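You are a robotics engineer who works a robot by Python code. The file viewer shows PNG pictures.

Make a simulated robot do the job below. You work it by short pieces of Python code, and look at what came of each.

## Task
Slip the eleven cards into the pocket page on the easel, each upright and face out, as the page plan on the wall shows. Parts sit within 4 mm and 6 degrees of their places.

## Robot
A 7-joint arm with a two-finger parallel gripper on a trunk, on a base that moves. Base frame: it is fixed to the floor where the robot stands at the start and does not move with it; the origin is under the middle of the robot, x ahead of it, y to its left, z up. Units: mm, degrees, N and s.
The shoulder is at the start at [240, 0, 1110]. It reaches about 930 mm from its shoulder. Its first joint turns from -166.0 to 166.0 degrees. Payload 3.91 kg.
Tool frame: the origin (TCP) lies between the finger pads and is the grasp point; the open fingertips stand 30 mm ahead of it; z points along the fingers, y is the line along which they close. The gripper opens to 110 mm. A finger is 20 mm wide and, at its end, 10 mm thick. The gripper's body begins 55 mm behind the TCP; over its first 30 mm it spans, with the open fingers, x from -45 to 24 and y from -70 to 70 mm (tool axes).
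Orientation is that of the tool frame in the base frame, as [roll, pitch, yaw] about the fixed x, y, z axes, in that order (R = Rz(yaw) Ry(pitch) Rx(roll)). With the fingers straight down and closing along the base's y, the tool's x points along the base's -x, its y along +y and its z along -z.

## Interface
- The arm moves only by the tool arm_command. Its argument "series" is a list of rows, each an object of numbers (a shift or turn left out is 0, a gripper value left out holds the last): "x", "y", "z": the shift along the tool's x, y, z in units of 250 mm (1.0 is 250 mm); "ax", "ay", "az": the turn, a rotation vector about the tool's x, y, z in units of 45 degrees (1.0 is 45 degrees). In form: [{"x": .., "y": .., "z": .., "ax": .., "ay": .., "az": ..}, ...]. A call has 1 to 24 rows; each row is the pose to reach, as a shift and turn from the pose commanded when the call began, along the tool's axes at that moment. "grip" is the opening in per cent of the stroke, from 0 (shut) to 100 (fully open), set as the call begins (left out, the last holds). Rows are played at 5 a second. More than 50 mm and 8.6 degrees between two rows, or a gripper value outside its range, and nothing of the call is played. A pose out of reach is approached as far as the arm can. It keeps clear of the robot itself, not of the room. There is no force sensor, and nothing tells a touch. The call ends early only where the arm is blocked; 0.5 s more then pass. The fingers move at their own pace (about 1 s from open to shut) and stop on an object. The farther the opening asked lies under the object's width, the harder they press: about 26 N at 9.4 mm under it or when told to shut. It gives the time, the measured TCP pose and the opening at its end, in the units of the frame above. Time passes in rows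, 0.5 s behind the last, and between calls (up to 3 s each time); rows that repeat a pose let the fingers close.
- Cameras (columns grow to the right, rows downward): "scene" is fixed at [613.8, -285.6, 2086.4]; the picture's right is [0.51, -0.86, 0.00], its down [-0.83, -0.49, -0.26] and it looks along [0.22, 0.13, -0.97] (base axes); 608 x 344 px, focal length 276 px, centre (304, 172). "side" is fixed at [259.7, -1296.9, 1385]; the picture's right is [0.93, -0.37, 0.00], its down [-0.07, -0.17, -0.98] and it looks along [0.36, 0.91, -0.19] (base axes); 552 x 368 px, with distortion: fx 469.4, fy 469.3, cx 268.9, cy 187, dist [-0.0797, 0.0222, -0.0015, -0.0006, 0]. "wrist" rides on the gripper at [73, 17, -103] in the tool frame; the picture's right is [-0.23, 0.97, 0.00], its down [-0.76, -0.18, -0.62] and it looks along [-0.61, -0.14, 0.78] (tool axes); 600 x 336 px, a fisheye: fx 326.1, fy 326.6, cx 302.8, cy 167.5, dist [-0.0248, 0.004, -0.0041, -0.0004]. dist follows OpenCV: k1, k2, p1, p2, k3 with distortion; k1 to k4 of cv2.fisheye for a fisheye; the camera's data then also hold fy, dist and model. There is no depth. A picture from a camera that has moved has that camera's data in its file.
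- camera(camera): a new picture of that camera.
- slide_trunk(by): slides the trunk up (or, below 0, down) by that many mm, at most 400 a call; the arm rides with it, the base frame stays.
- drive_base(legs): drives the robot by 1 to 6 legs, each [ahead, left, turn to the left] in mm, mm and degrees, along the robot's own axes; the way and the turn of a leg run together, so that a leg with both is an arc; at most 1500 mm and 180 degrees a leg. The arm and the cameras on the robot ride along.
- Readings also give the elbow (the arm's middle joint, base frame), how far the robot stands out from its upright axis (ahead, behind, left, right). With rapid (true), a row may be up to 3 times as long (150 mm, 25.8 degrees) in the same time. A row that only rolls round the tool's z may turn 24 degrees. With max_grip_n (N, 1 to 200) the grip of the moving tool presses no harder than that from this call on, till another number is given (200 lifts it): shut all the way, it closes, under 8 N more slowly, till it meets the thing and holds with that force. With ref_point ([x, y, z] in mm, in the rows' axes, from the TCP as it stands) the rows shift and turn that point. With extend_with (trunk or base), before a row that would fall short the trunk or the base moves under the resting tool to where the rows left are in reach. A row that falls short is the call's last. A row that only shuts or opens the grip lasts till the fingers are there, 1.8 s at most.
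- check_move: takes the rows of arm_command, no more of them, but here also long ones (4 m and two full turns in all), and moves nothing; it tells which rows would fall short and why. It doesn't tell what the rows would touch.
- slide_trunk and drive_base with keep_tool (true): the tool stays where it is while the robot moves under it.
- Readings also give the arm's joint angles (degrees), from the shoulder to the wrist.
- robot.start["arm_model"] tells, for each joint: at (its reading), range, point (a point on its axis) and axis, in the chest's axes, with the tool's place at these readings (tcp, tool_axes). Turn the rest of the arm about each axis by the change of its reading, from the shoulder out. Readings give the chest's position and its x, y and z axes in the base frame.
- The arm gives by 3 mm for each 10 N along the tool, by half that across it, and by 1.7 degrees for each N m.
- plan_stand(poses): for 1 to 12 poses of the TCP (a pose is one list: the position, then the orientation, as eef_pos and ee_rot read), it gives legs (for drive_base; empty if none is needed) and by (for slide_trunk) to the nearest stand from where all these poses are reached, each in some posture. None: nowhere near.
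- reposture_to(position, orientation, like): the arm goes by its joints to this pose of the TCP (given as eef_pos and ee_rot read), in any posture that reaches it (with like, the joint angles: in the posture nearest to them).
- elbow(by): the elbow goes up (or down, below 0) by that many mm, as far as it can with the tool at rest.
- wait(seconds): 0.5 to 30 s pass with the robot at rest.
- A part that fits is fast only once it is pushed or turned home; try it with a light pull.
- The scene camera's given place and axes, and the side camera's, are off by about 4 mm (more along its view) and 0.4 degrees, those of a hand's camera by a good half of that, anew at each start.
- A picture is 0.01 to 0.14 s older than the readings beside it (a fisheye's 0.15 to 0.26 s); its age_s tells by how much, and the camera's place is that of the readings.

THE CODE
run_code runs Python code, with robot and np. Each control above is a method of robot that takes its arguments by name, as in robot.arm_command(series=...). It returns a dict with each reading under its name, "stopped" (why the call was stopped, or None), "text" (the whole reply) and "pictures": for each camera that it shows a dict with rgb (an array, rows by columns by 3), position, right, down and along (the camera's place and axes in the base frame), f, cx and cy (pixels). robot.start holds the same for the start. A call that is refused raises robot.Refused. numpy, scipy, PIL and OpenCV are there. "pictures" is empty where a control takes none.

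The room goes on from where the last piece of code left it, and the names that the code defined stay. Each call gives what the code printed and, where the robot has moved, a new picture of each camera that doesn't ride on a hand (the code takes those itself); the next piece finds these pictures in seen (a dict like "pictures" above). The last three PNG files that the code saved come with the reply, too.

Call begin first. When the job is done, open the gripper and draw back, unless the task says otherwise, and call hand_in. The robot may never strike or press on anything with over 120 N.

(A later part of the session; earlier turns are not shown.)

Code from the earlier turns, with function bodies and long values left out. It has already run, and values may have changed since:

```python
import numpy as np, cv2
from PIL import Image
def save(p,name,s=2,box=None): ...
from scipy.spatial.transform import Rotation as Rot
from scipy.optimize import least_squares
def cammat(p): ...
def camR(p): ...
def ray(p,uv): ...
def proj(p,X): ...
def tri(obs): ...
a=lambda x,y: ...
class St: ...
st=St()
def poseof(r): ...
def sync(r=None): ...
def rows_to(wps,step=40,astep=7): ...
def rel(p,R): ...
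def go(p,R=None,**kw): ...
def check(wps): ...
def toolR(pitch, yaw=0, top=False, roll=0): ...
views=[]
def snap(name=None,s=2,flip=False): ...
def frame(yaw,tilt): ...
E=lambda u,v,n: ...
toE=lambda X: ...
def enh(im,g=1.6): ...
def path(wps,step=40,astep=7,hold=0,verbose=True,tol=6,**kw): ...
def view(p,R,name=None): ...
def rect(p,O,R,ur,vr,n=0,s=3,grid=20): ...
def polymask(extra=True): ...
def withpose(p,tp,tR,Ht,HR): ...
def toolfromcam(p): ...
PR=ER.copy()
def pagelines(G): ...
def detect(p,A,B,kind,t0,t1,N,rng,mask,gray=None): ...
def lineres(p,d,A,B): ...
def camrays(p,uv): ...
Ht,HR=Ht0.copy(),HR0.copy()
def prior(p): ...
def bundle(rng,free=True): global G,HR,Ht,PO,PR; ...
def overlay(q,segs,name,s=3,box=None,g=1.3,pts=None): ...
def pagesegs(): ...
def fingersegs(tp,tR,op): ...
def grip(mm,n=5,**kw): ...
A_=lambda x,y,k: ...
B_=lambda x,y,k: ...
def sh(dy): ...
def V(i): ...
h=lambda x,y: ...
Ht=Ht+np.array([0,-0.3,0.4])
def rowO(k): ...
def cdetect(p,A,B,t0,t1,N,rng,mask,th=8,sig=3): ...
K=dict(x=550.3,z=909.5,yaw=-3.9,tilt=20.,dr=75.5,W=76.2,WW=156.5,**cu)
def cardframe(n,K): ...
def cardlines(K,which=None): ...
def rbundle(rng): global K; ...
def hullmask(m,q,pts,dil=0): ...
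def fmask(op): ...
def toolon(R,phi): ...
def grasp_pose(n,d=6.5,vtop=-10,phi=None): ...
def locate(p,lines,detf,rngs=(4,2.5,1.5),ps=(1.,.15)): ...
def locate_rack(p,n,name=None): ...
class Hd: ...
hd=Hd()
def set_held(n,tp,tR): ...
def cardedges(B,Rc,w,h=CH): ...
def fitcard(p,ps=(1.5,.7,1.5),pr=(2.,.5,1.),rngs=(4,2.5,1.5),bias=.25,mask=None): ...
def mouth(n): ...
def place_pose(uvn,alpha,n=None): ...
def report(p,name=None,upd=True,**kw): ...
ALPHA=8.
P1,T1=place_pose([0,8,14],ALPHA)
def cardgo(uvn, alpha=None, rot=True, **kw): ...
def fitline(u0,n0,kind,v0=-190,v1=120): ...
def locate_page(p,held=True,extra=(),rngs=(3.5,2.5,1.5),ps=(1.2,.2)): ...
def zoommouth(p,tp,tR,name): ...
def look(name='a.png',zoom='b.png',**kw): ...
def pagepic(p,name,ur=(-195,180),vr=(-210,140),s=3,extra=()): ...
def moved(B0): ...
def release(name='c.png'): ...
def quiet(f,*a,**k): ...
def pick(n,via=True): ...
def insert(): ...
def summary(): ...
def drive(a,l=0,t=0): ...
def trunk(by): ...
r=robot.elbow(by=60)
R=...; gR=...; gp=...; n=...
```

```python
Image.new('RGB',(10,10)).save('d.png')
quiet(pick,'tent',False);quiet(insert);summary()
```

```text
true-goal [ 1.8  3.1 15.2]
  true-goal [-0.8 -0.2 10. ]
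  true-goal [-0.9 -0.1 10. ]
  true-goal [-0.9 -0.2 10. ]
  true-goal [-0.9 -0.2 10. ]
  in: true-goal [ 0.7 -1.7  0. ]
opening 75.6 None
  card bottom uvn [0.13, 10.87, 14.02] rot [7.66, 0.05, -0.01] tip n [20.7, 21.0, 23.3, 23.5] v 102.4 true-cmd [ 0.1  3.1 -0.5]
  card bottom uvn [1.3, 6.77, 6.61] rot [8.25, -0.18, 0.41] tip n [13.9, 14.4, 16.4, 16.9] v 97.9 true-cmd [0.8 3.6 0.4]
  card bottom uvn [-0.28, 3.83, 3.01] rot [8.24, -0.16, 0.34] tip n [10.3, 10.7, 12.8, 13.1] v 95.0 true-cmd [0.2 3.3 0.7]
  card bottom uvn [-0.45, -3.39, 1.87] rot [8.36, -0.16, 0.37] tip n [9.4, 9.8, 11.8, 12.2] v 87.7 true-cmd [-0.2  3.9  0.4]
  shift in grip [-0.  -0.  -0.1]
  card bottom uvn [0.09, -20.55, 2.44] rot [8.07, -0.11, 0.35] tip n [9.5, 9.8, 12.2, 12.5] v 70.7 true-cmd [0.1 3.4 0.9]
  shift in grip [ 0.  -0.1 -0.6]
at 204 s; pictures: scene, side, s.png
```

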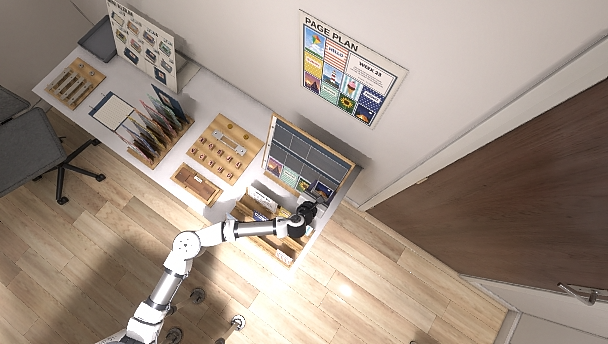

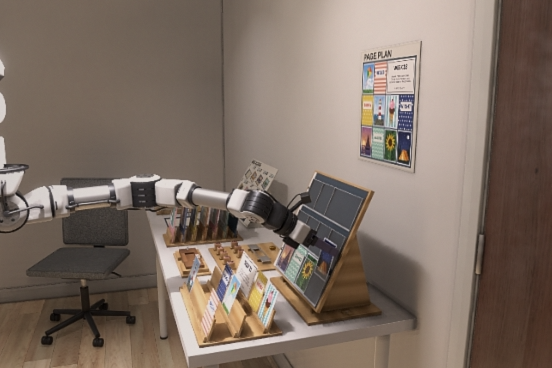

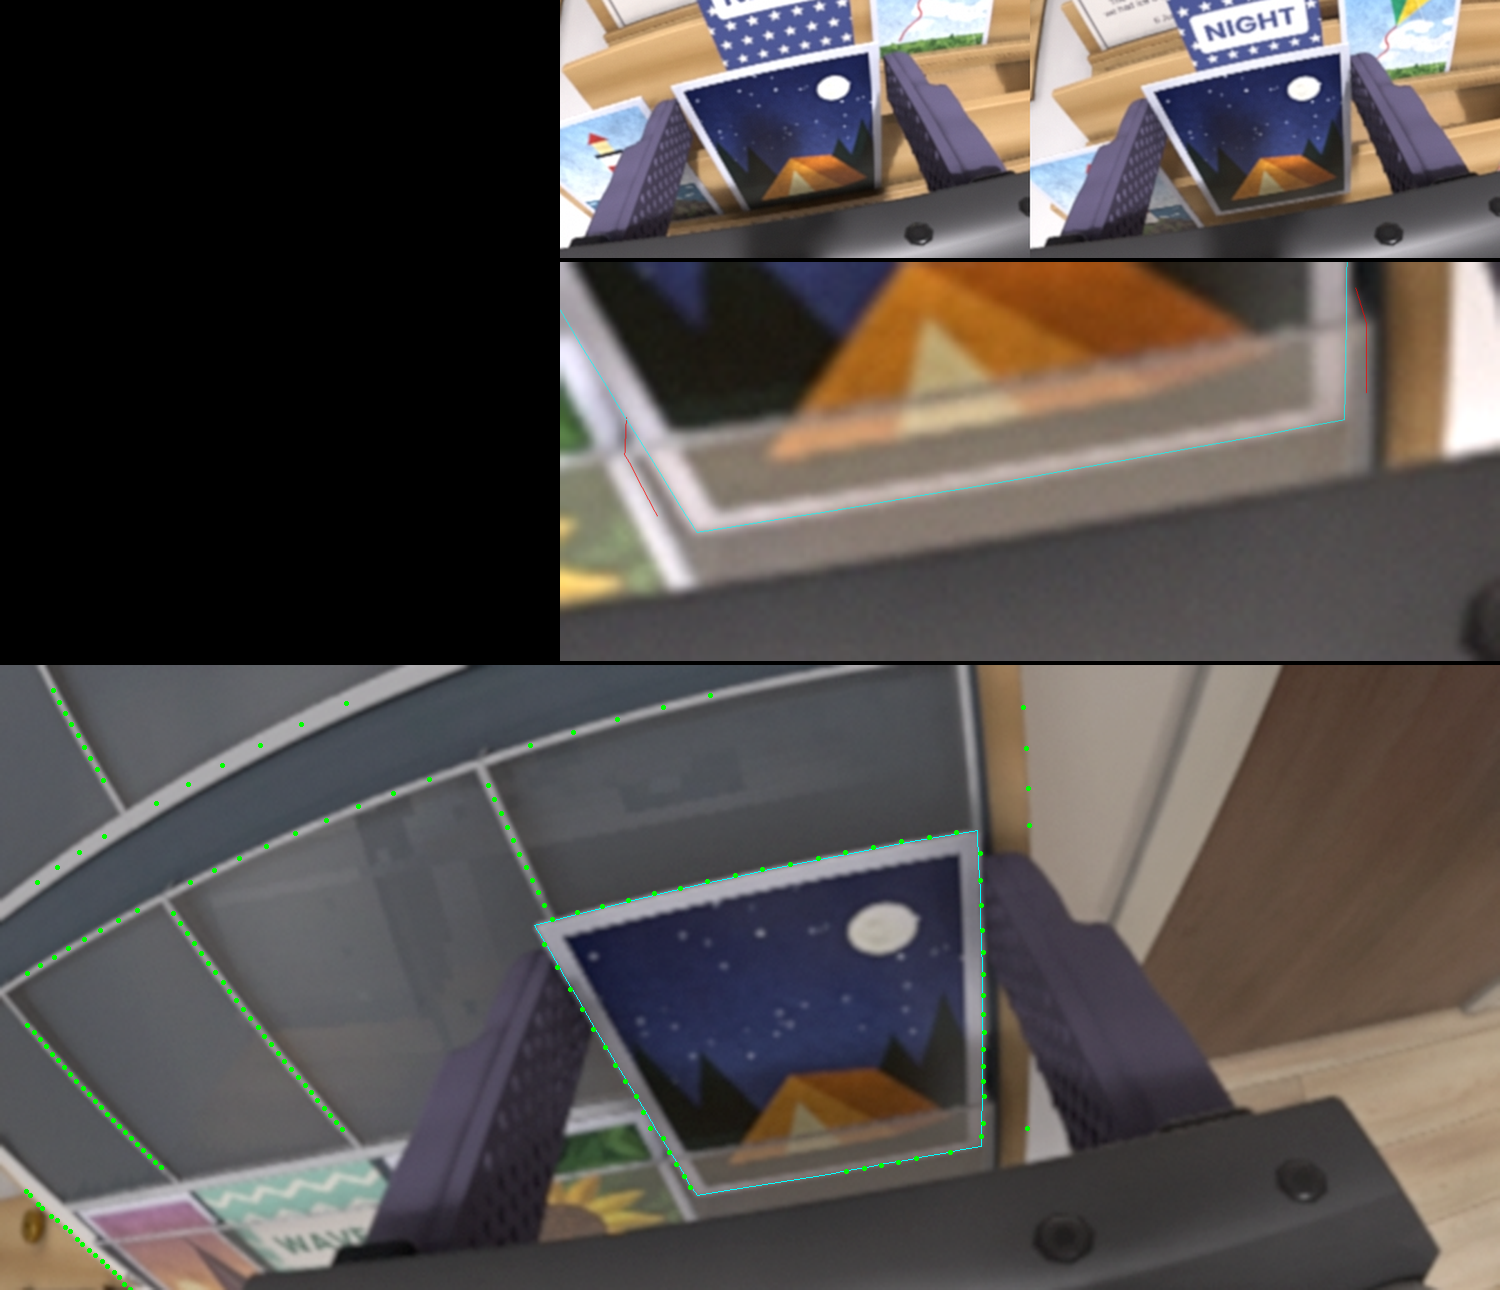

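```python
st.p=st.p+PR@[0.2,3.3,0.4]
quiet(release,'d.png');quiet(pick,'light');quiet(insert);summary();print(st.last['joint angles'],st.last['elbow'])
```

```text
opening 83.8 None
  true-goal [ 0.8 -1.9 13.7]
  true-goal [-0.3  1.  10.3]
  in: true-goal [ 0.1  0.5 -0.1]
opening 75.8 None
  card bottom uvn [0.6, 7.8, 15.12] rot [8.08, -0.04, 0.03] tip n [21.8, 22.1, 24.8, 25.0] v 100.4 true-cmd [ 0.5 -0.5  0.9]
  card bottom uvn [0.2, 5.86, 6.0] rot [8.15, -0.07, 0.04] tip n [12.8, 13.1, 15.7, 16.0] v 98.4 true-cmd [ 0.6 -0.7  1.2]
  card bottom uvn [-0.78, 4.43, 3.74] rot [8.14, -0.12, 0.12] tip n [10.3, 10.7, 13.2, 13.6] v 96.9 true-cmd [-0.4 -0.4  1.9]
  card bottom uvn [-0.61, 3.9, 2.42] rot [7.74, -0.06, 0.08] tip n [8.5, 8.8, 11.5, 11.7] v 96.5 true-cmd [-0.7 -0.3  0.8]
  card bottom uvn [0.99, 3.75, 2.13] rot [7.98, -0.18, 0.1] tip n [8.8, 9.1, 11.7, 12.0] v 96.4 true-cmd [ 0.6 -0.6  0.5]
  card bottom uvn [0.01, 3.52, 3.19] rot [7.7, -0.03, -0.01] tip n [9.3, 9.6, 12.2, 12.5] v 96.2 true-cmd [ 0.3 -1.   0.2]
  card bottom uvn [-0.82, -3.13, 2.53] rot [7.93, -0.09, 0.08] tip n [8.9, 9.2, 11.8, 12.1] v 89.4 true-cmd [-0.7 -0.3  0.5]
  shift in grip [0.1 0.1 0.4]
  card bottom uvn [-0.38, -20.4, 2.19] rot [8.1, -0.1, -0.0] tip n [8.9, 9.2, 11.8, 12.1] v 72.2 true-cmd [-0.6 -0.8  0.9]
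  shift in grip [0.  0.  0.2]
[-21.9, 99.3, 87.6, 57.2, 118.1, 50.4, -42.8] [401.9, 99.0, 1172.8]
at 235 s; pictures: scene, side, s.png
```

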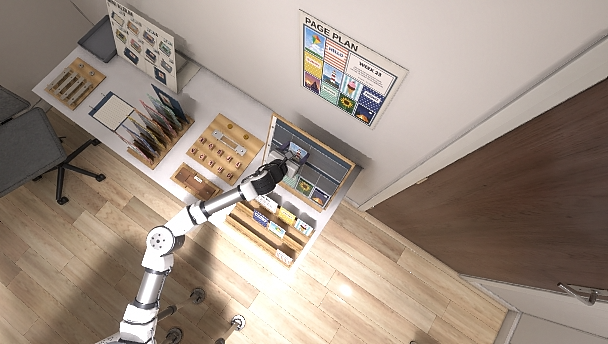

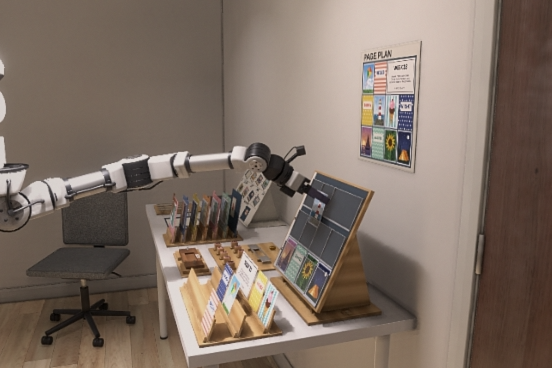

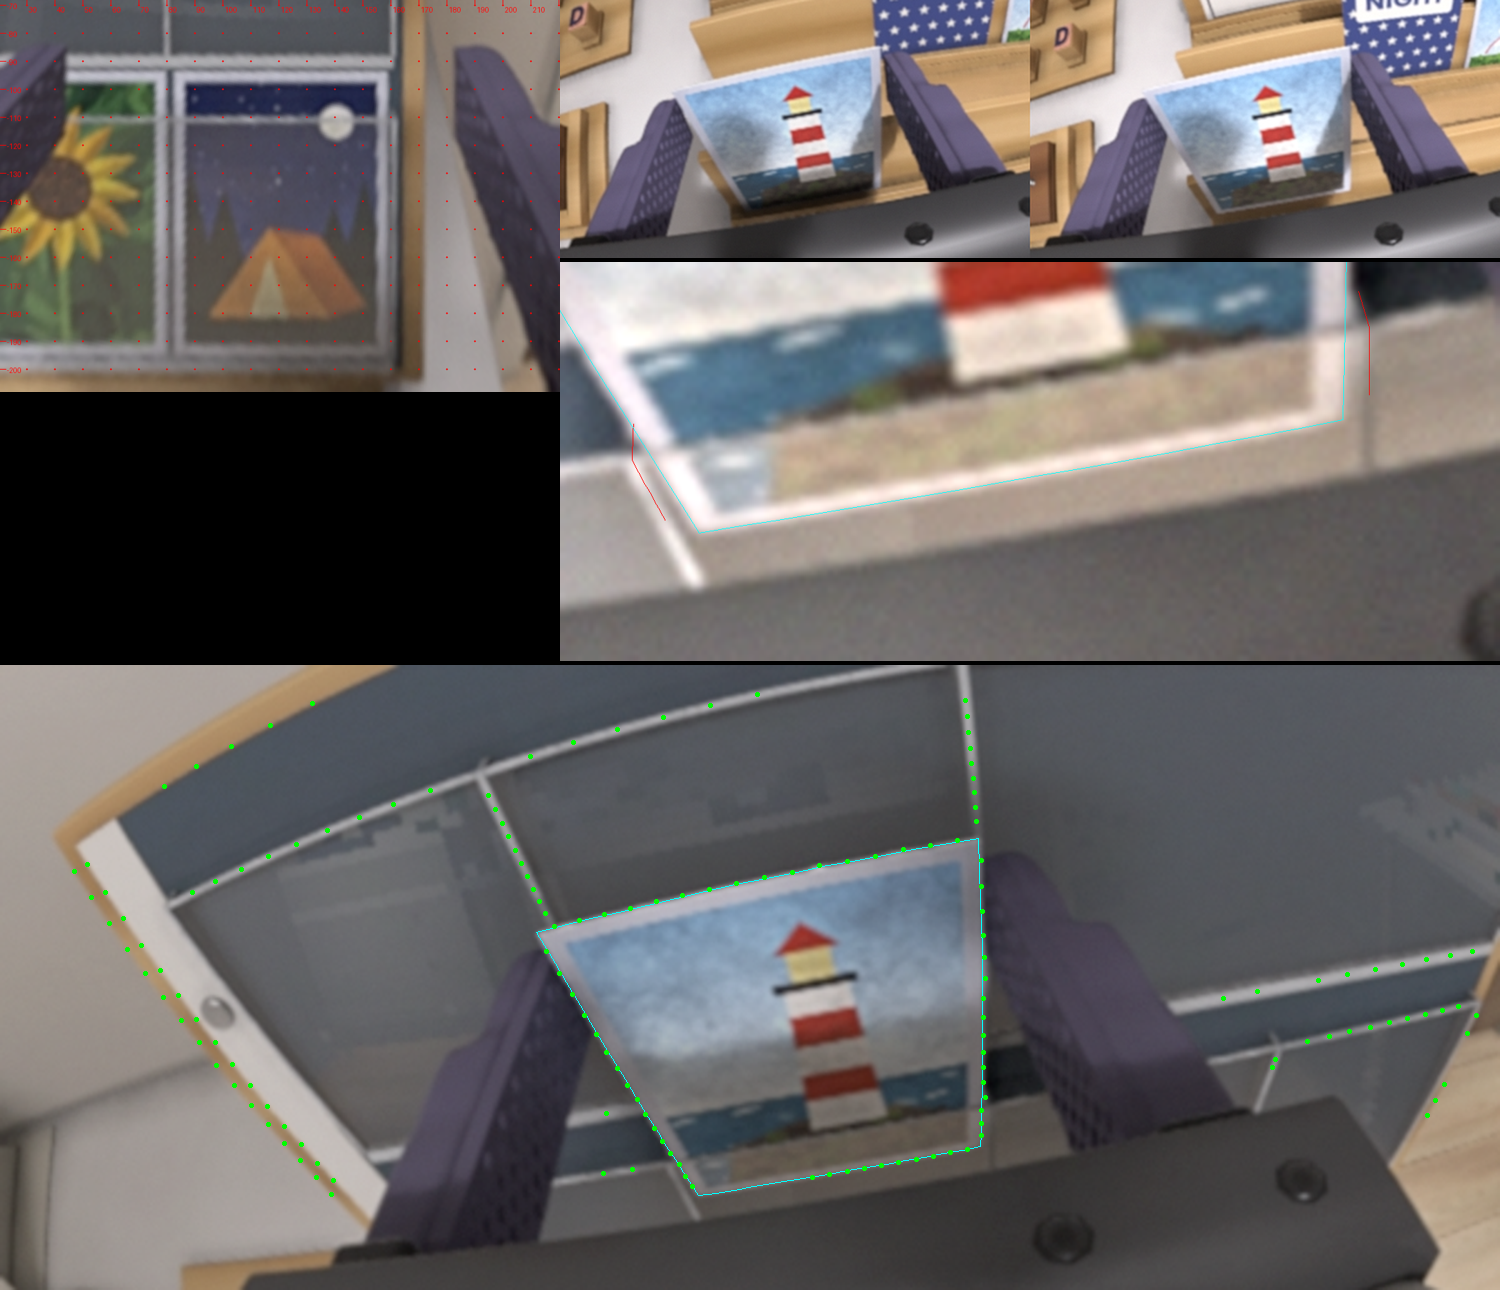

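```python
quiet(release,'d.png')
go([600,-120,1100],toolR(37,-3.9,True),verbose=False)
drive(65)
quiet(pick,'sunny');quiet(insert);summary();print(st.last['joint angles'],st.last['elbow'])
```

```text
opening 83.8 None
None [-117.0, 1.3, -0.1] [662.8, -120.0, 1098.6]
  true-goal [-1.  -0.6 12.8]
  true-goal [ 0.  -0.1 10. ]
  in: true-goal [-0.5 -0.3 -0. ]
opening 75.9 None
  card bottom uvn [-0.33, 7.84, 13.75] rot [8.43, -0.26, 0.22] tip n [20.8, 21.1, 23.5, 23.9] v 99.5 true-cmd [-0.8 -0.   0.5]
  card bottom uvn [0.09, 6.12, 6.23] rot [8.06, -0.15, -0.15] tip n [12.7, 12.8, 15.6, 15.7] v 98.1 true-cmd [-0.5  0.   0.7]
  card bottom uvn [-0.2, 4.08, 2.93] rot [8.1, -0.02, -0.21] tip n [9.3, 9.4, 12.2, 12.2] v 96.0 true-cmd [-0.7 -0.1  0.6]
  card bottom uvn [-0.23, -3.38, 1.81] rot [8.39, 0.03, -0.23] tip n [8.5, 8.5, 11.4, 11.4] v 88.3 true-cmd [-0.8  0.4  0.4]
  shift in grip [-0.   0.3 -0.2]
  card bottom uvn [0.53, -21.01, 2.33] rot [7.48, -0.11, -0.27] tip n [7.6, 7.7, 10.7, 10.8] v 71.0 true-cmd [-0.1 -0.4 -0. ]
  shift in grip [0.1 0.2 0. ]
[-39.0, 101.3, 86.8, 77.2, 117.2, 51.6, -46.5] [421.8, 195.2, 1179.8]
at 265 s; pictures: scene, side, s.png
```

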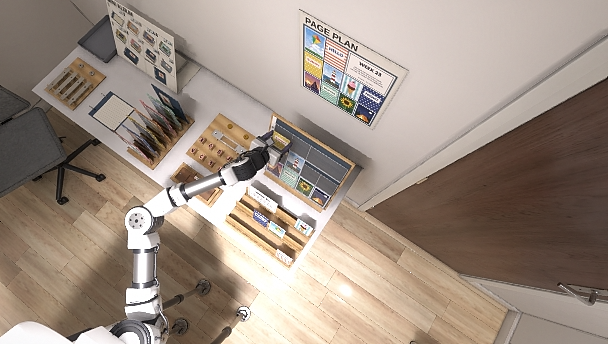

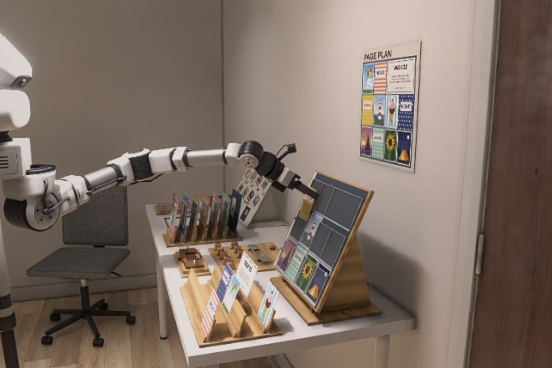

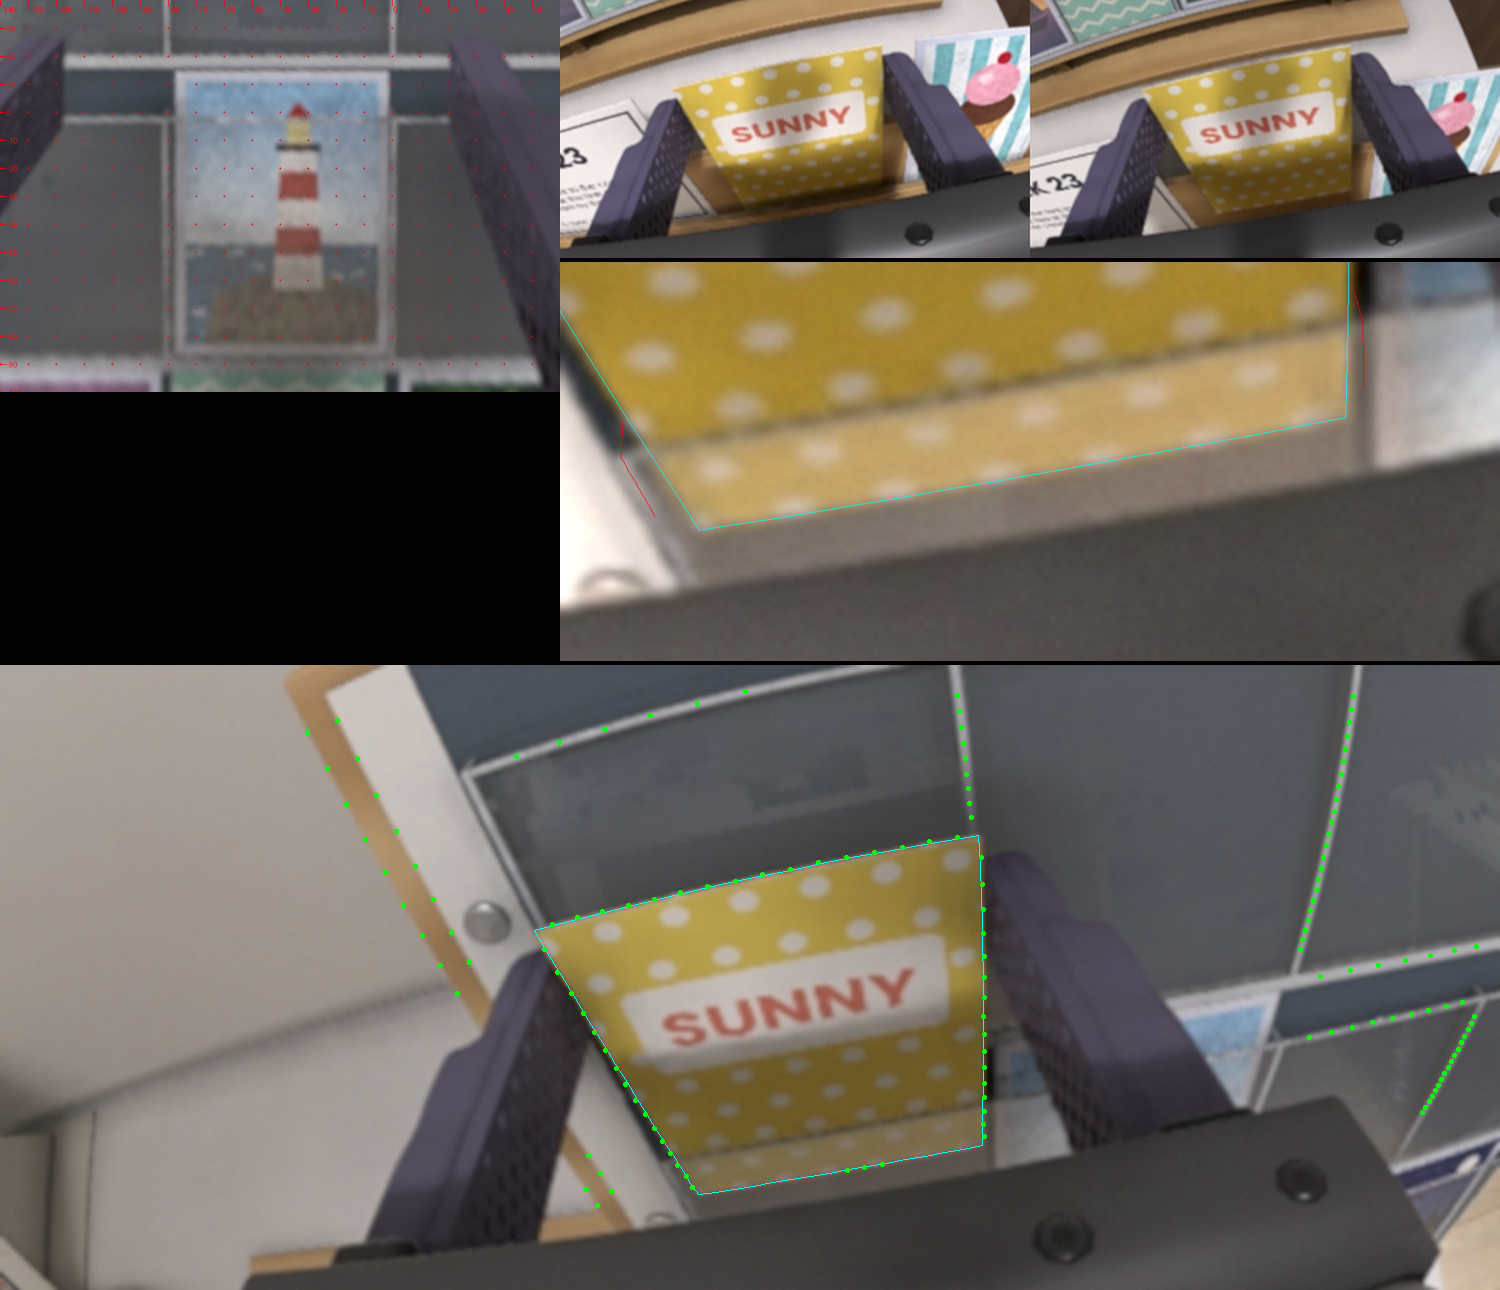

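```python
quiet(release,'d.png');quiet(pick,'ice');quiet(insert);summary();print(st.last['joint angles'],st.last['elbow'])
```

```text
opening 84.0 None
  true-goal [-1.1 -0.7 12.5]
  true-goal [ 0.8 -0.1 10.5]
  true-goal [0.1 0.3 9.7]
  in: true-goal [-0.   0.4  0.5]
opening 76.0 None
  card bottom uvn [-0.12, 8.38, 12.15] rot [8.75, 0.06, 0.23] tip n [20.5, 20.4, 23.0, 22.9] v 100.3 true-cmd [-0.4  0.  -0.8]
  card bottom uvn [-0.95, 5.15, 6.67] rot [7.66, -0.16, -0.45] tip n [13.2, 13.4, 16.0, 16.2] v 97.8 true-cmd [-0.8 -0.6 -0.6]
  card bottom uvn [-0.44, 4.22, 3.8] rot [7.64, -0.08, -0.26] tip n [10.4, 10.5, 13.2, 13.3] v 96.8 true-cmd [-1.1 -0.1 -0.3]
  card bottom uvn [-0.28, 3.95, 2.01] rot [7.73, -0.09, -0.25] tip n [8.8, 8.8, 11.5, 11.6] v 96.5 true-cmd [-1.3 -0.2 -1.1]
  card bottom uvn [-0.02, -3.39, 3.17] rot [7.8, -0.11, -0.23] tip n [10.0, 10.0, 12.7, 12.8] v 89.0 true-cmd [-1.2  0.3 -0.3]
  shift in grip [ 0.   0.  -0.1]
  card bottom uvn [0.19, -20.34, 2.07] rot [7.72, -0.18, -0.2] tip n [8.8, 8.8, 11.6, 11.6] v 72.2 true-cmd [-1.   0.1 -0.7]
  shift in grip [ 0.1 -0.  -0. ]
[-22.6, 100.4, 87.8, 75.3, 127.7, 60.1, -60.4] [460.6, 103.1, 1185.3]
at 294 s; pictures: scene, side, s.png
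```

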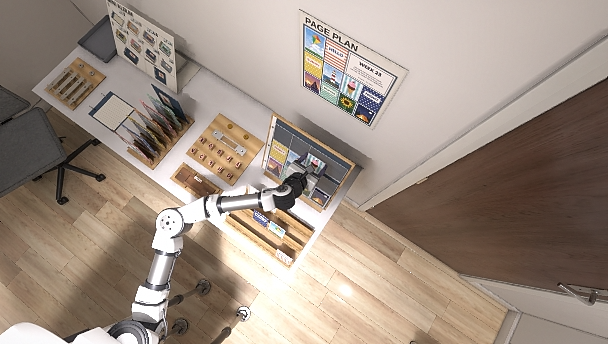

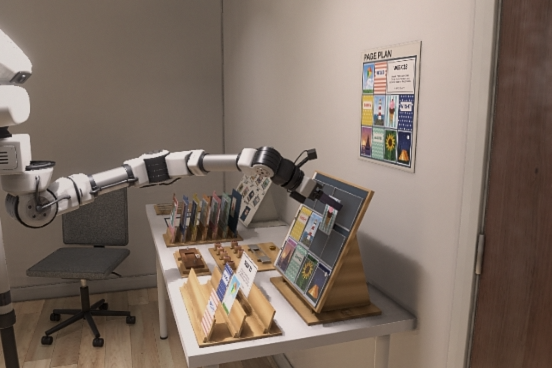

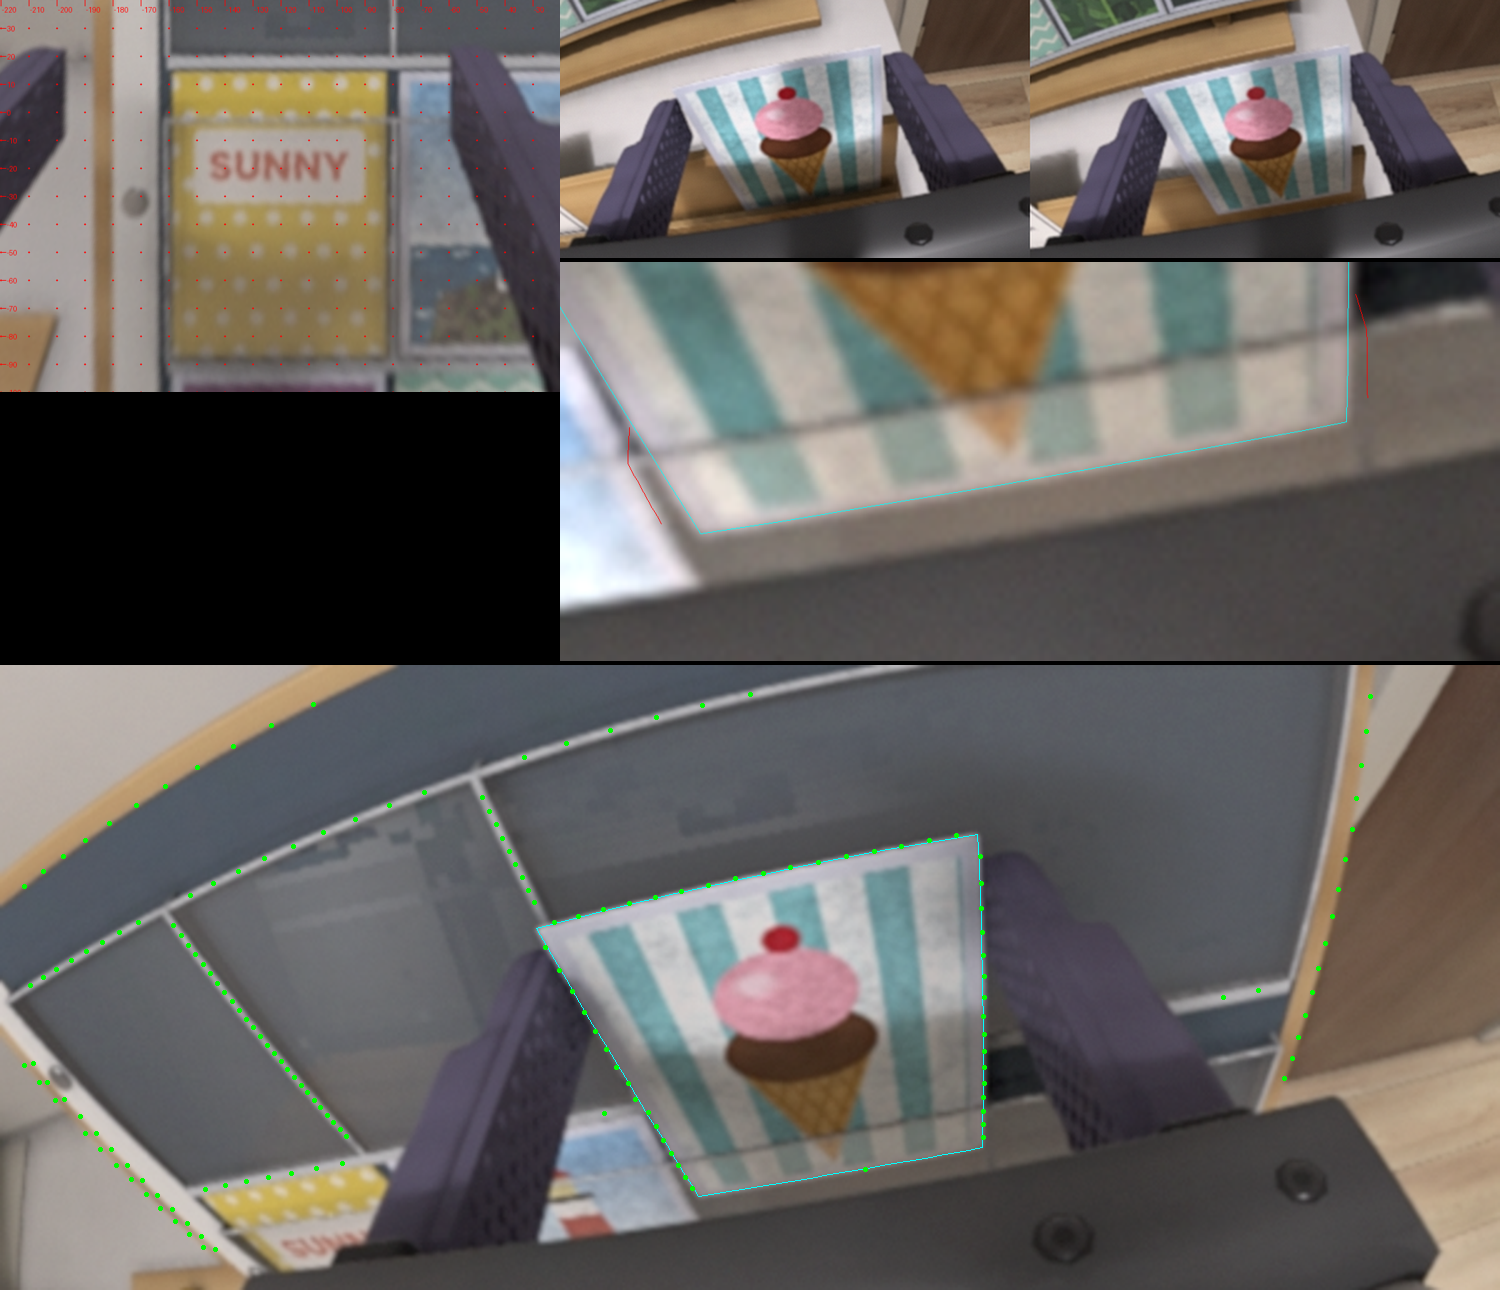

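```python
print(hd.B,Rot.from_matrix(hd.R0.T@hd.R).as_rotvec(degrees=True))
quiet(release,'d.png');quiet(pick,'night')
P1,T1=place_pose([0,8,14],ALPHA)
path([(P1+PR@[0,25,45],T1)],step=25,verbose=False)
go(P1,T1,step=12,hold=4,verbose=False);look(None,None)
cardgo([0,6,6],ALPHA,step=4,hold=4,verbose=False);look();summary();print(hd.B)
```

```text
[-80.4   0.1  49.5] [-1.1  0.1  0.3]
opening 83.6 None
view 127
  locate n=52 rms=0.35 shift [ 0.2  0.2 -1.2] [0.32, -0.27, 0.04]
  true-goal [-1.3 -1.  12.1]
view 128
  locate n=72 rms=0.47 shift [-0.5  2.1  1.1] [0.1, -0.28, -0.68]
  true-goal [-2.1  1.7 11.5]
view 129
  locate n=72 rms=0.41 shift [-0.3  1.4  0.2] [0.17, -0.28, -0.68]
  true-goal [-0.5  0.5 11.4]
view 130
  locate n=59 rms=0.50 shift [0.1 1.9 0.8] [-0.3, 0.27, -0.31]
  in: true-goal [0.2 1.2 3.8]

Traceback (most recent call last):
  File "code43", line 3, in <module>
    quiet(release,'d.png');quiet(pick,'night')
                           ~~~~~^^^^^^^^^^^^^^
  File "code33", line 6, in quiet
    with contextlib.redirect_stdout(buf): r=f(*a,**k)
                                            ~^^^^^^^^
  File "code33", line 24, in pick
    assert abs(e[0])<1.7 and abs(e[2])<1.6
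           ^^^^^^^^^^^^^^^^^^^^^^^^^^^^^^^
AssertionError
at 305 s; pictures: scene, side, d.png
```

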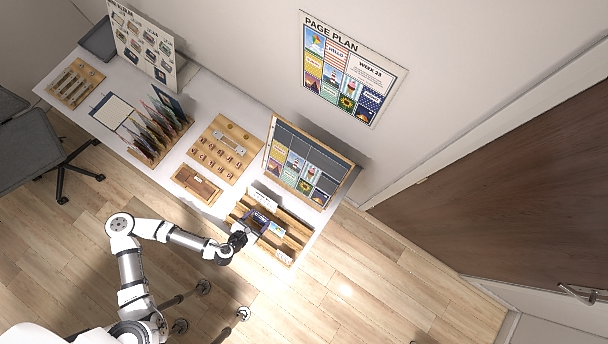

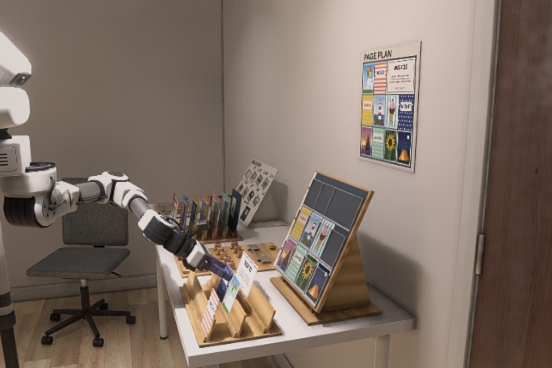

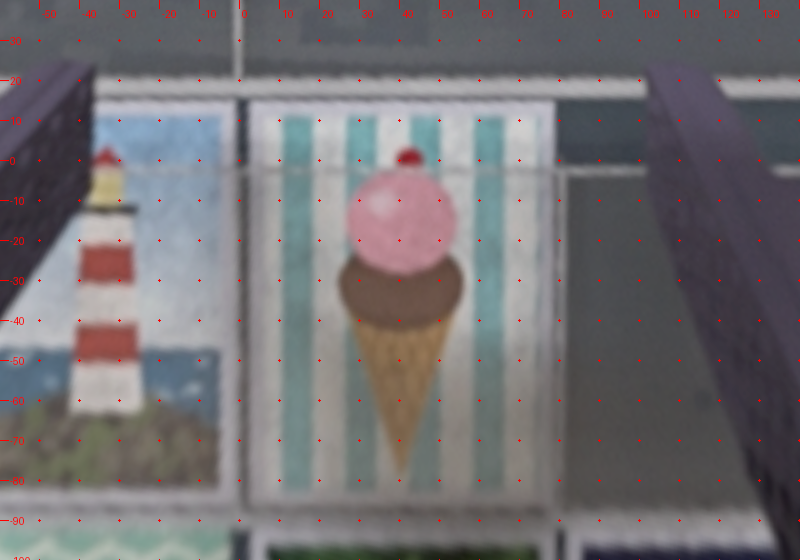

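```python
n='night';gp,gR=grasp_pose(n);O,R=cardframe(n,K)
for i,nm in ((127,'a.png'),(130,'b.png')):
    tp,tR=locate_rack(views[i],n,nm);print((tp-gp)@R,(prior(views[i])[0]-gp)@R,(views[i]['cp']-gp)@R)
```

```text
locate n=52 rms=0.35 shift [ 0.2  0.2 -1.2] [0.32, -0.27, 0.04]
[-1.3 -1.  12.1] [-1.2  0.1 12.7] [ 0. -0. 13.]
  locate n=59 rms=0.50 shift [0.1 1.9 0.8] [-0.3, 0.27, -0.31]
[0.2 1.2 3.8] [2.  0.4 3.5] [ 2.5 -0.   0.5]
at 305 s; pictures: a.png, b.png
```

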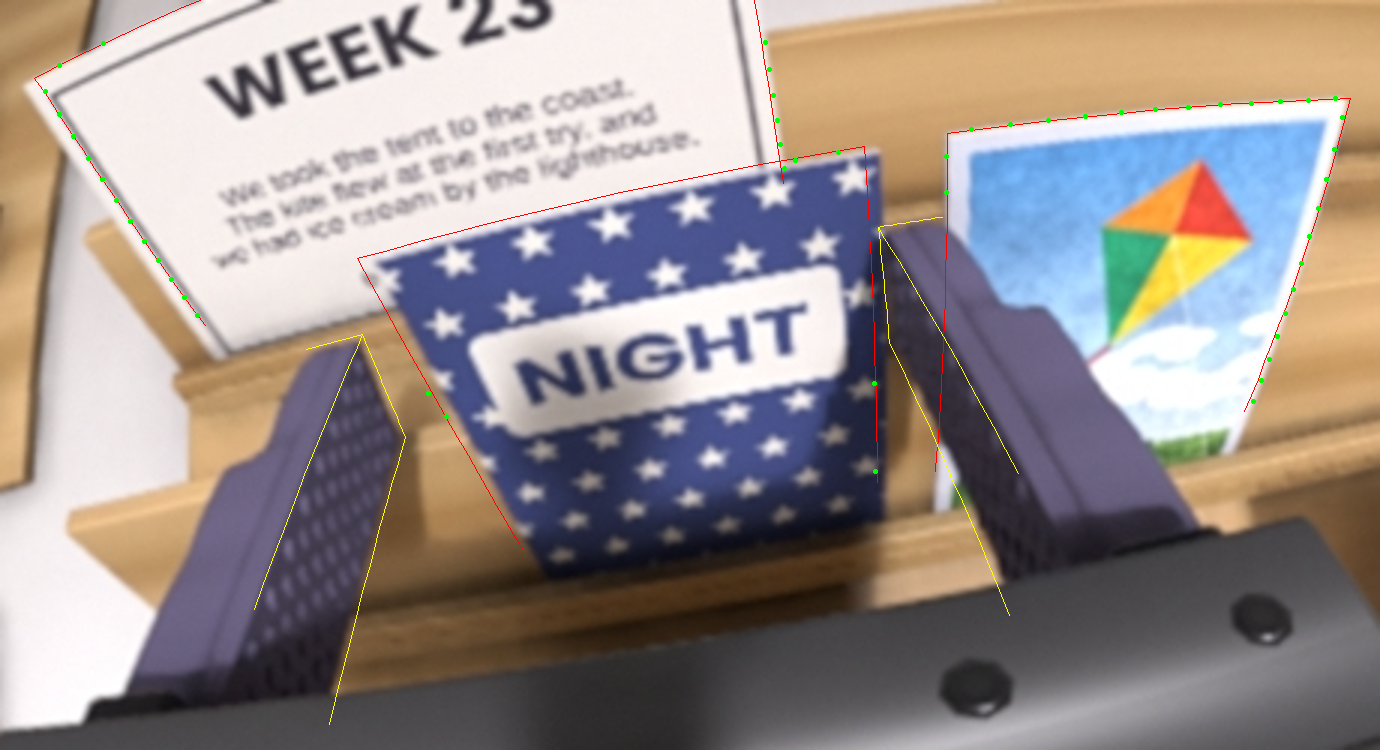

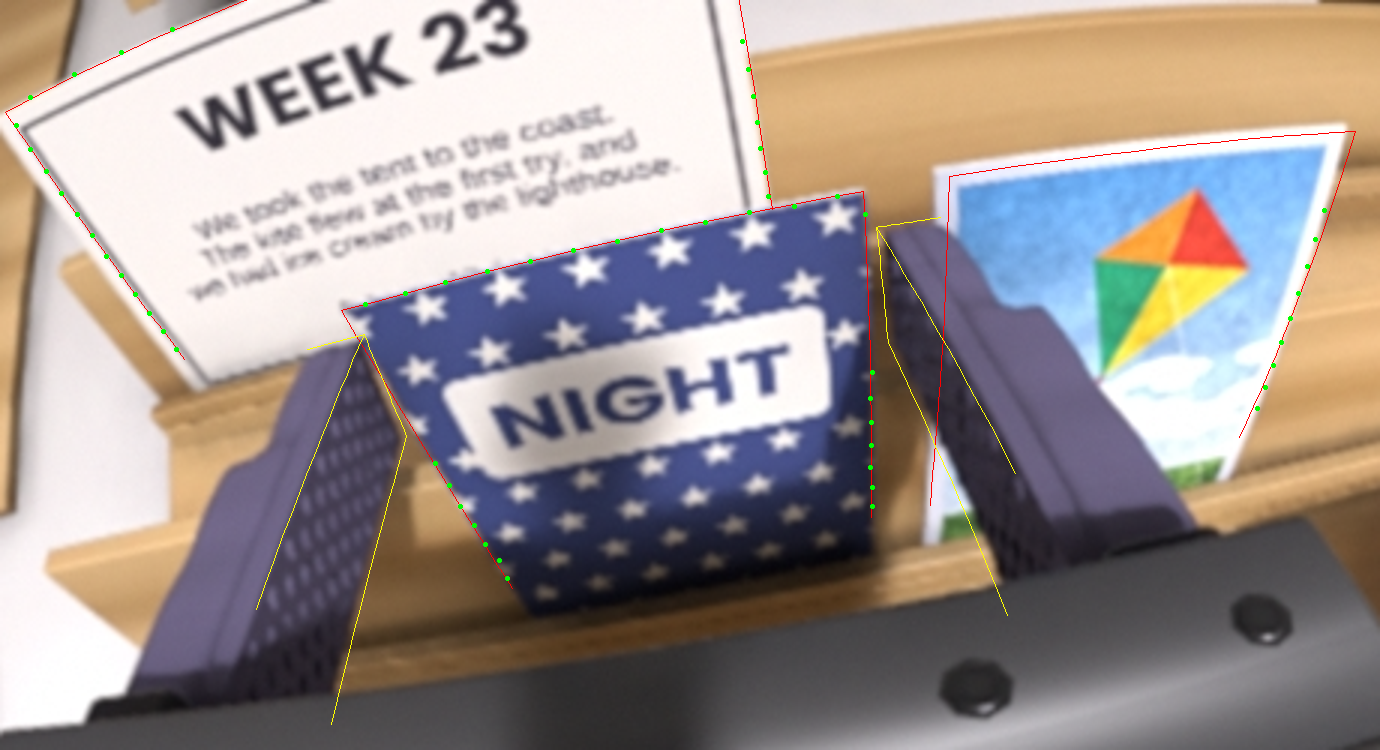

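```python
print(st.last['eef_pos'],(np.array(st.last['eef_pos'])-st.p)@R)
go(st.p+R@[0,0,14],step=4,hold=4)
p=snap()
go(st.p+R@[10,15,35],step=15,hold=4);p2=snap()
def fit_rack_cards(p,ns,name=None,free=None):
    # tool pose and each card's sideways place together
    m=fmask(p['open']);tp0,tR0=prior(p);free=free or ns;x=np.zeros(6+len(free))
    def un(x):
        k=dict(K);k.update({n:K[n]+x[6+i] for i,n in enumerate(free)});return tp0+x[:3],Rot.from_rotvec(x[3:6]/57.3).as_matrix()@tR0,k
    for rng in (6,4,2,1.5):
        tp,tR,k=un(x);q=withpose(p,tp,tR,Ht,HR);ids=[];uv=[]
        for li,l in enumerate(cardlines(k,ns)):
            o=cdetect(q,l[0],l[1],.05,.95,16,rng,m,8);uv+=o;ids+=[li]*len(o)
        ids=np.array(ids);c=camrays(q,uv)
        def f(x,raw=False):
            tp,tR,k=un(x);q=withpose(p,tp,tR,Ht,HR);L=np.array(cardlines(k,ns));R=lineres(q,c@camR(q),L[ids,0],L[ids,1])
            if raw: return R
            R=R/.4;return np.r_[np.sign(R)*np.sqrt(2*np.log1p(R**2/2)),x[:3]/.8,x[3:6]/.15,x[6:]/3]
        x=least_squares(f,x).x
    tp,tR,k=un(x);print('rms',np.median(abs(f(x,True)))*1.48,len(ids),np.round(x,2).tolist())
    if name: overlay(withpose(p,tp,tR,Ht,HR),cardlines(k,ns)+fingersegs(tp,tR,p['open']),name,3,(80,0,590,250),g=1,pts=uv)
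    return tp,tR,k
fit_rack_cards(views[127],['night','kite','week'],None,['night','kite'])
fit_rack_cards(p,['night','kite','week'],'a.png',['night','kite']);tp,tR,k=fit_rack_cards(p2,['night','kite','week'],'b.png',['night','kite'])
```

```text
[597.2, -70.8, 911.3] [-0.2  0.2  3.8]
at [588.4 -69.8 914.8] err [0.8 0.5 0.1] rot err [0.16, -0.26, -0.19] open 79.8 J [-58.1, 89.2, 104.5, 139.2, 155.6, 75.3, -89.7] t 307.1
view 131
at [559.5 -78.  940. ] err [ 0.2  0.4 -0.8] rot err [0.18, -0.06, -0.29] open 79.8 J [-58.1, 91.6, 100.3, 144.9, 151.2, 80.3, -91.4] t 308.6
view 132
rms 0.24525591104523836 88 [0.53, 1.13, -1.53, 0.18, -0.29, -0.12, 1.25, -0.92]
rms 0.4291790564419076 104 [0.04, 1.82, 0.31, 0.19, -0.37, -0.53, 0.53, 0.24]
rms 0.29154857631208336 115 [0.36, 0.83, -0.39, 0.28, -0.16, -0.11, 1.15, -0.75]
at 309 s; pictures: scene, side, a.png, b.png
```

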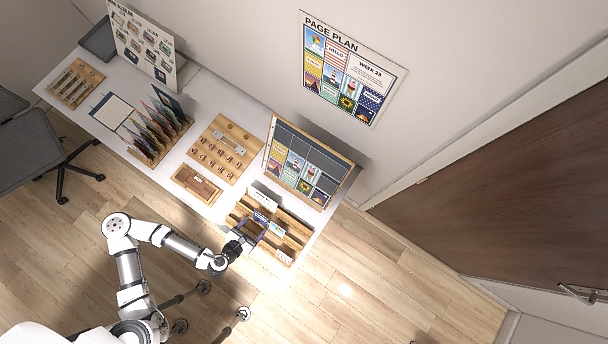

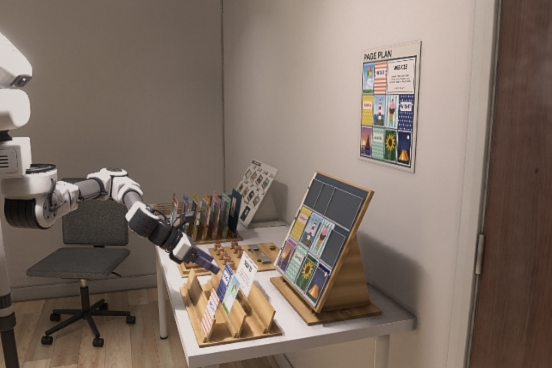

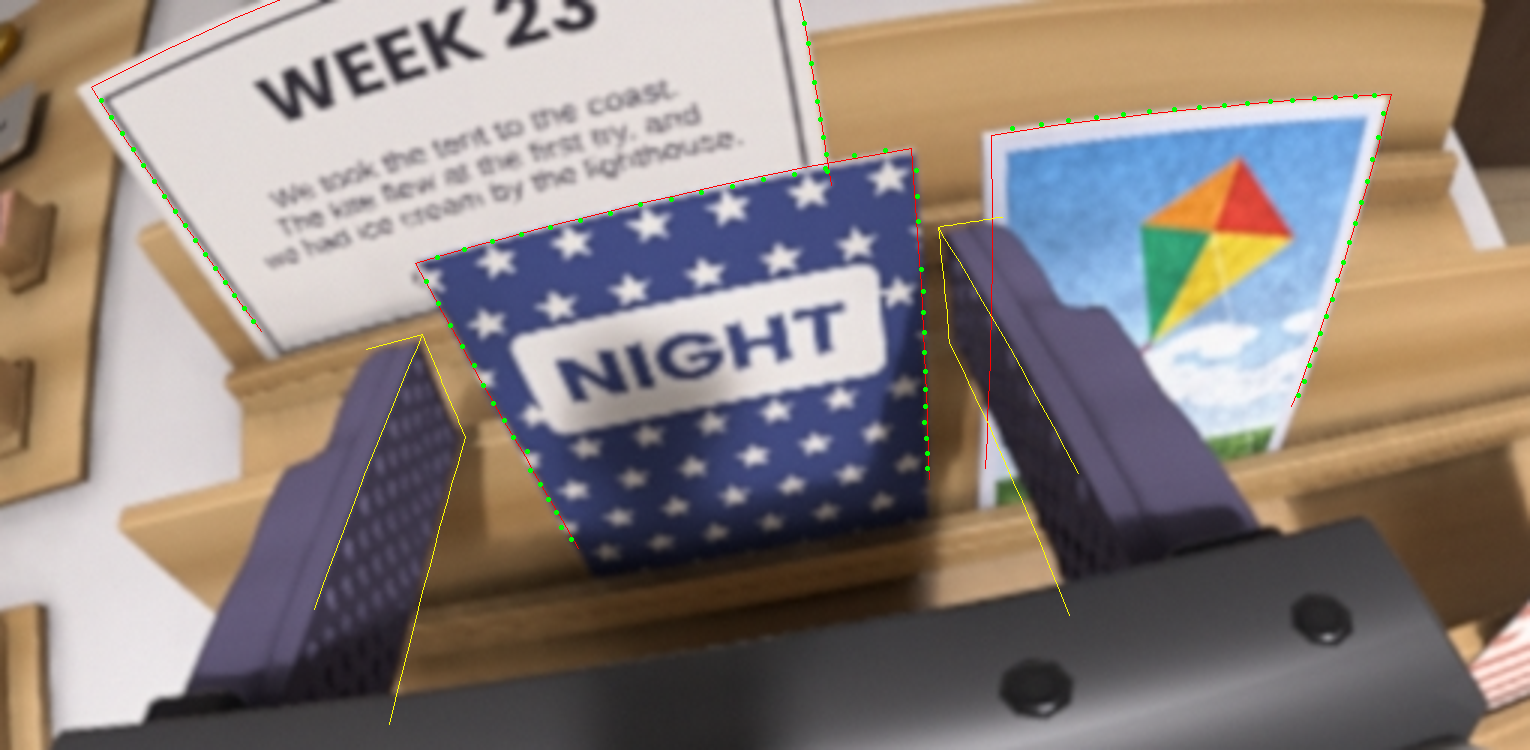

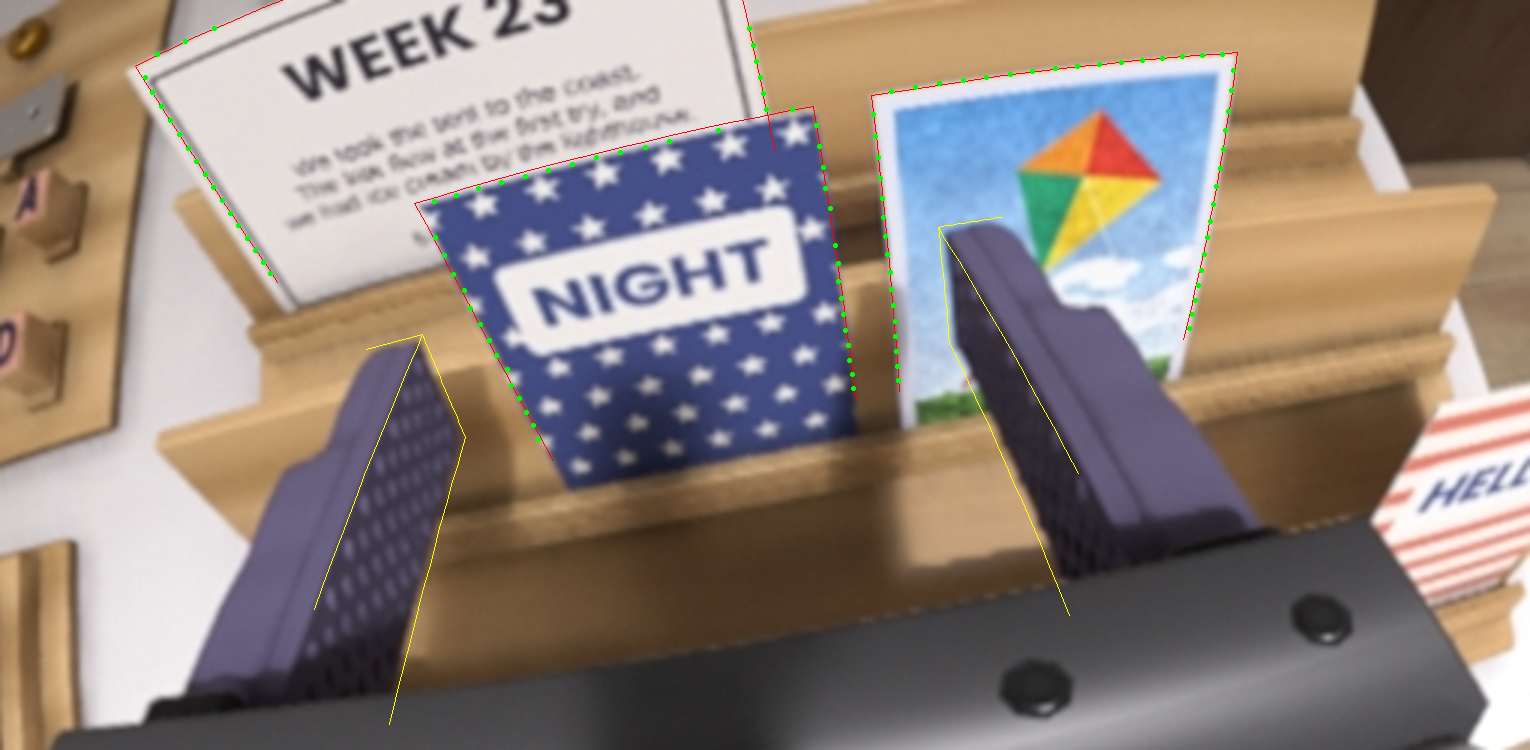

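```python
K['WW']=157.;K['week']=-99.3
o_=rbundle(1.5);o_=rbundle(1.5)
K['W']=76.7;K['WW']-=.3
for i in (127,131,132): tp,tR,k=fit_rack_cards(views[i],['night','kite','week'],None,['night','kite'])
K.update(night=k['night'],kite=k['kite'])
O,R=cardframe('night',K);TD=toolon(R,25)
dp=O+R@[0,-50,0]-TD@[10,0,30]
print(robot.check_move(series=[rel(*q) for q in rows_to([(dp+R@[0,0,25],TD),(dp+R@[0,0,-2],TD),(dp+R@[-12,0,-2],TD)],15)])['text'])
```

```text
[(6, 80, 0.17), (8, 218, 0.4), (9, 214, 0.22), (10, 234, 0.28), (11, 151, 0.2), (12, 136, 0.21), (13, 143, 0.22)]
{'x': 550.03, 'z': 911.12, 'yaw': -3.87, 'tilt': 20.15, 'dr': 75.12, 'W': 77.04, 'WW': 157.2, 'light': -144.13, 'tent': -54.73, 'sail': 34.82, 'hello': 124.54, 'sunf': -144.03, 'night': -54.6, 'kite': 34.88, 'waves': 124.43, 'week': -99.28, 'sunny': 34.84, 'ice': 124.46}
[(6, 81, 0.18), (8, 218, 0.39), (9, 213, 0.22), (10, 236, 0.27), (11, 151, 0.21), (12, 136, 0.2), (13, 143, 0.21)]
{'x': 550.03, 'z': 911.11, 'yaw': -3.87, 'tilt': 20.16, 'dr': 75.12, 'W': 77.05, 'WW': 157.22, 'light': -144.14, 'tent': -54.72, 'sail': 34.83, 'hello': 124.56, 'sunf': -144.04, 'night': -54.59, 'kite': 34.89, 'waves': 124.45, 'week': -99.29, 'sunny': 34.85, 'ice': 124.48}
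rms 0.2656467717098035 88 [0.57, 1.07, -1.53, 0.2, -0.25, -0.12, 1.27, -0.91]
rms 0.26547337042407776 93 [0.07, 0.88, -1.11, 0.19, -0.22, -0.09, 1.2, -0.63]
rms 0.2842417809005917 113 [0.31, 0.73, -0.44, 0.27, -0.17, -0.08, 1.18, -0.71]
every row is in reach
at 309 s; pictures: scene, side
```

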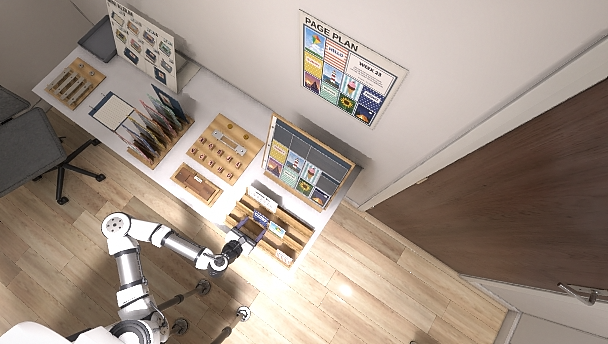

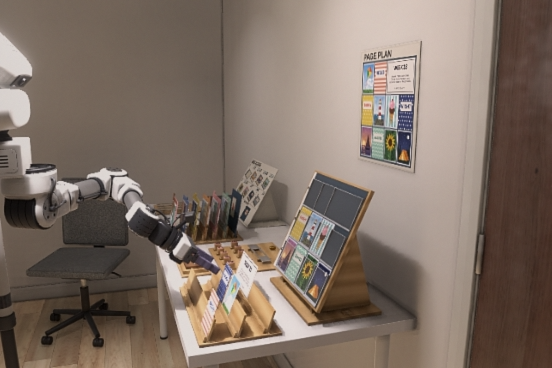

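```python
grip(20,n=8,max_grip_n=30)
path([(dp+R@[0,30,22],TD),(dp+R@[0,0,6],TD)],step=12,hold=4)
p=snap();tp,tR,k=fit_rack_cards(p,['night','kite','week'],'a.png',['night']);print((tp+tR@[10,0,30]-O)@R,(p['tp']-st.p)@R,(tp-st.p)@R)
```

```text
opening 20.3 None
at [576.9 -68.3 881. ] err [-0.7  0.   0.5] rot err [0.05, -0.26, -0.06] open 20.3 J [-57.8, 89.5, 105.1, 137.9, 147.5, 74.2, -87.8] t 313.3
view 133
rms 0.5016591505038951 64 [0.54, 1.39, -0.83, 0.01, -0.25, -0.07, -0.05]
[ -1.6 -50.2   5.6] [0.  0.3 0.8] [-1.6 -0.5 -0.4]
at 313 s; pictures: scene, side, a.png
```

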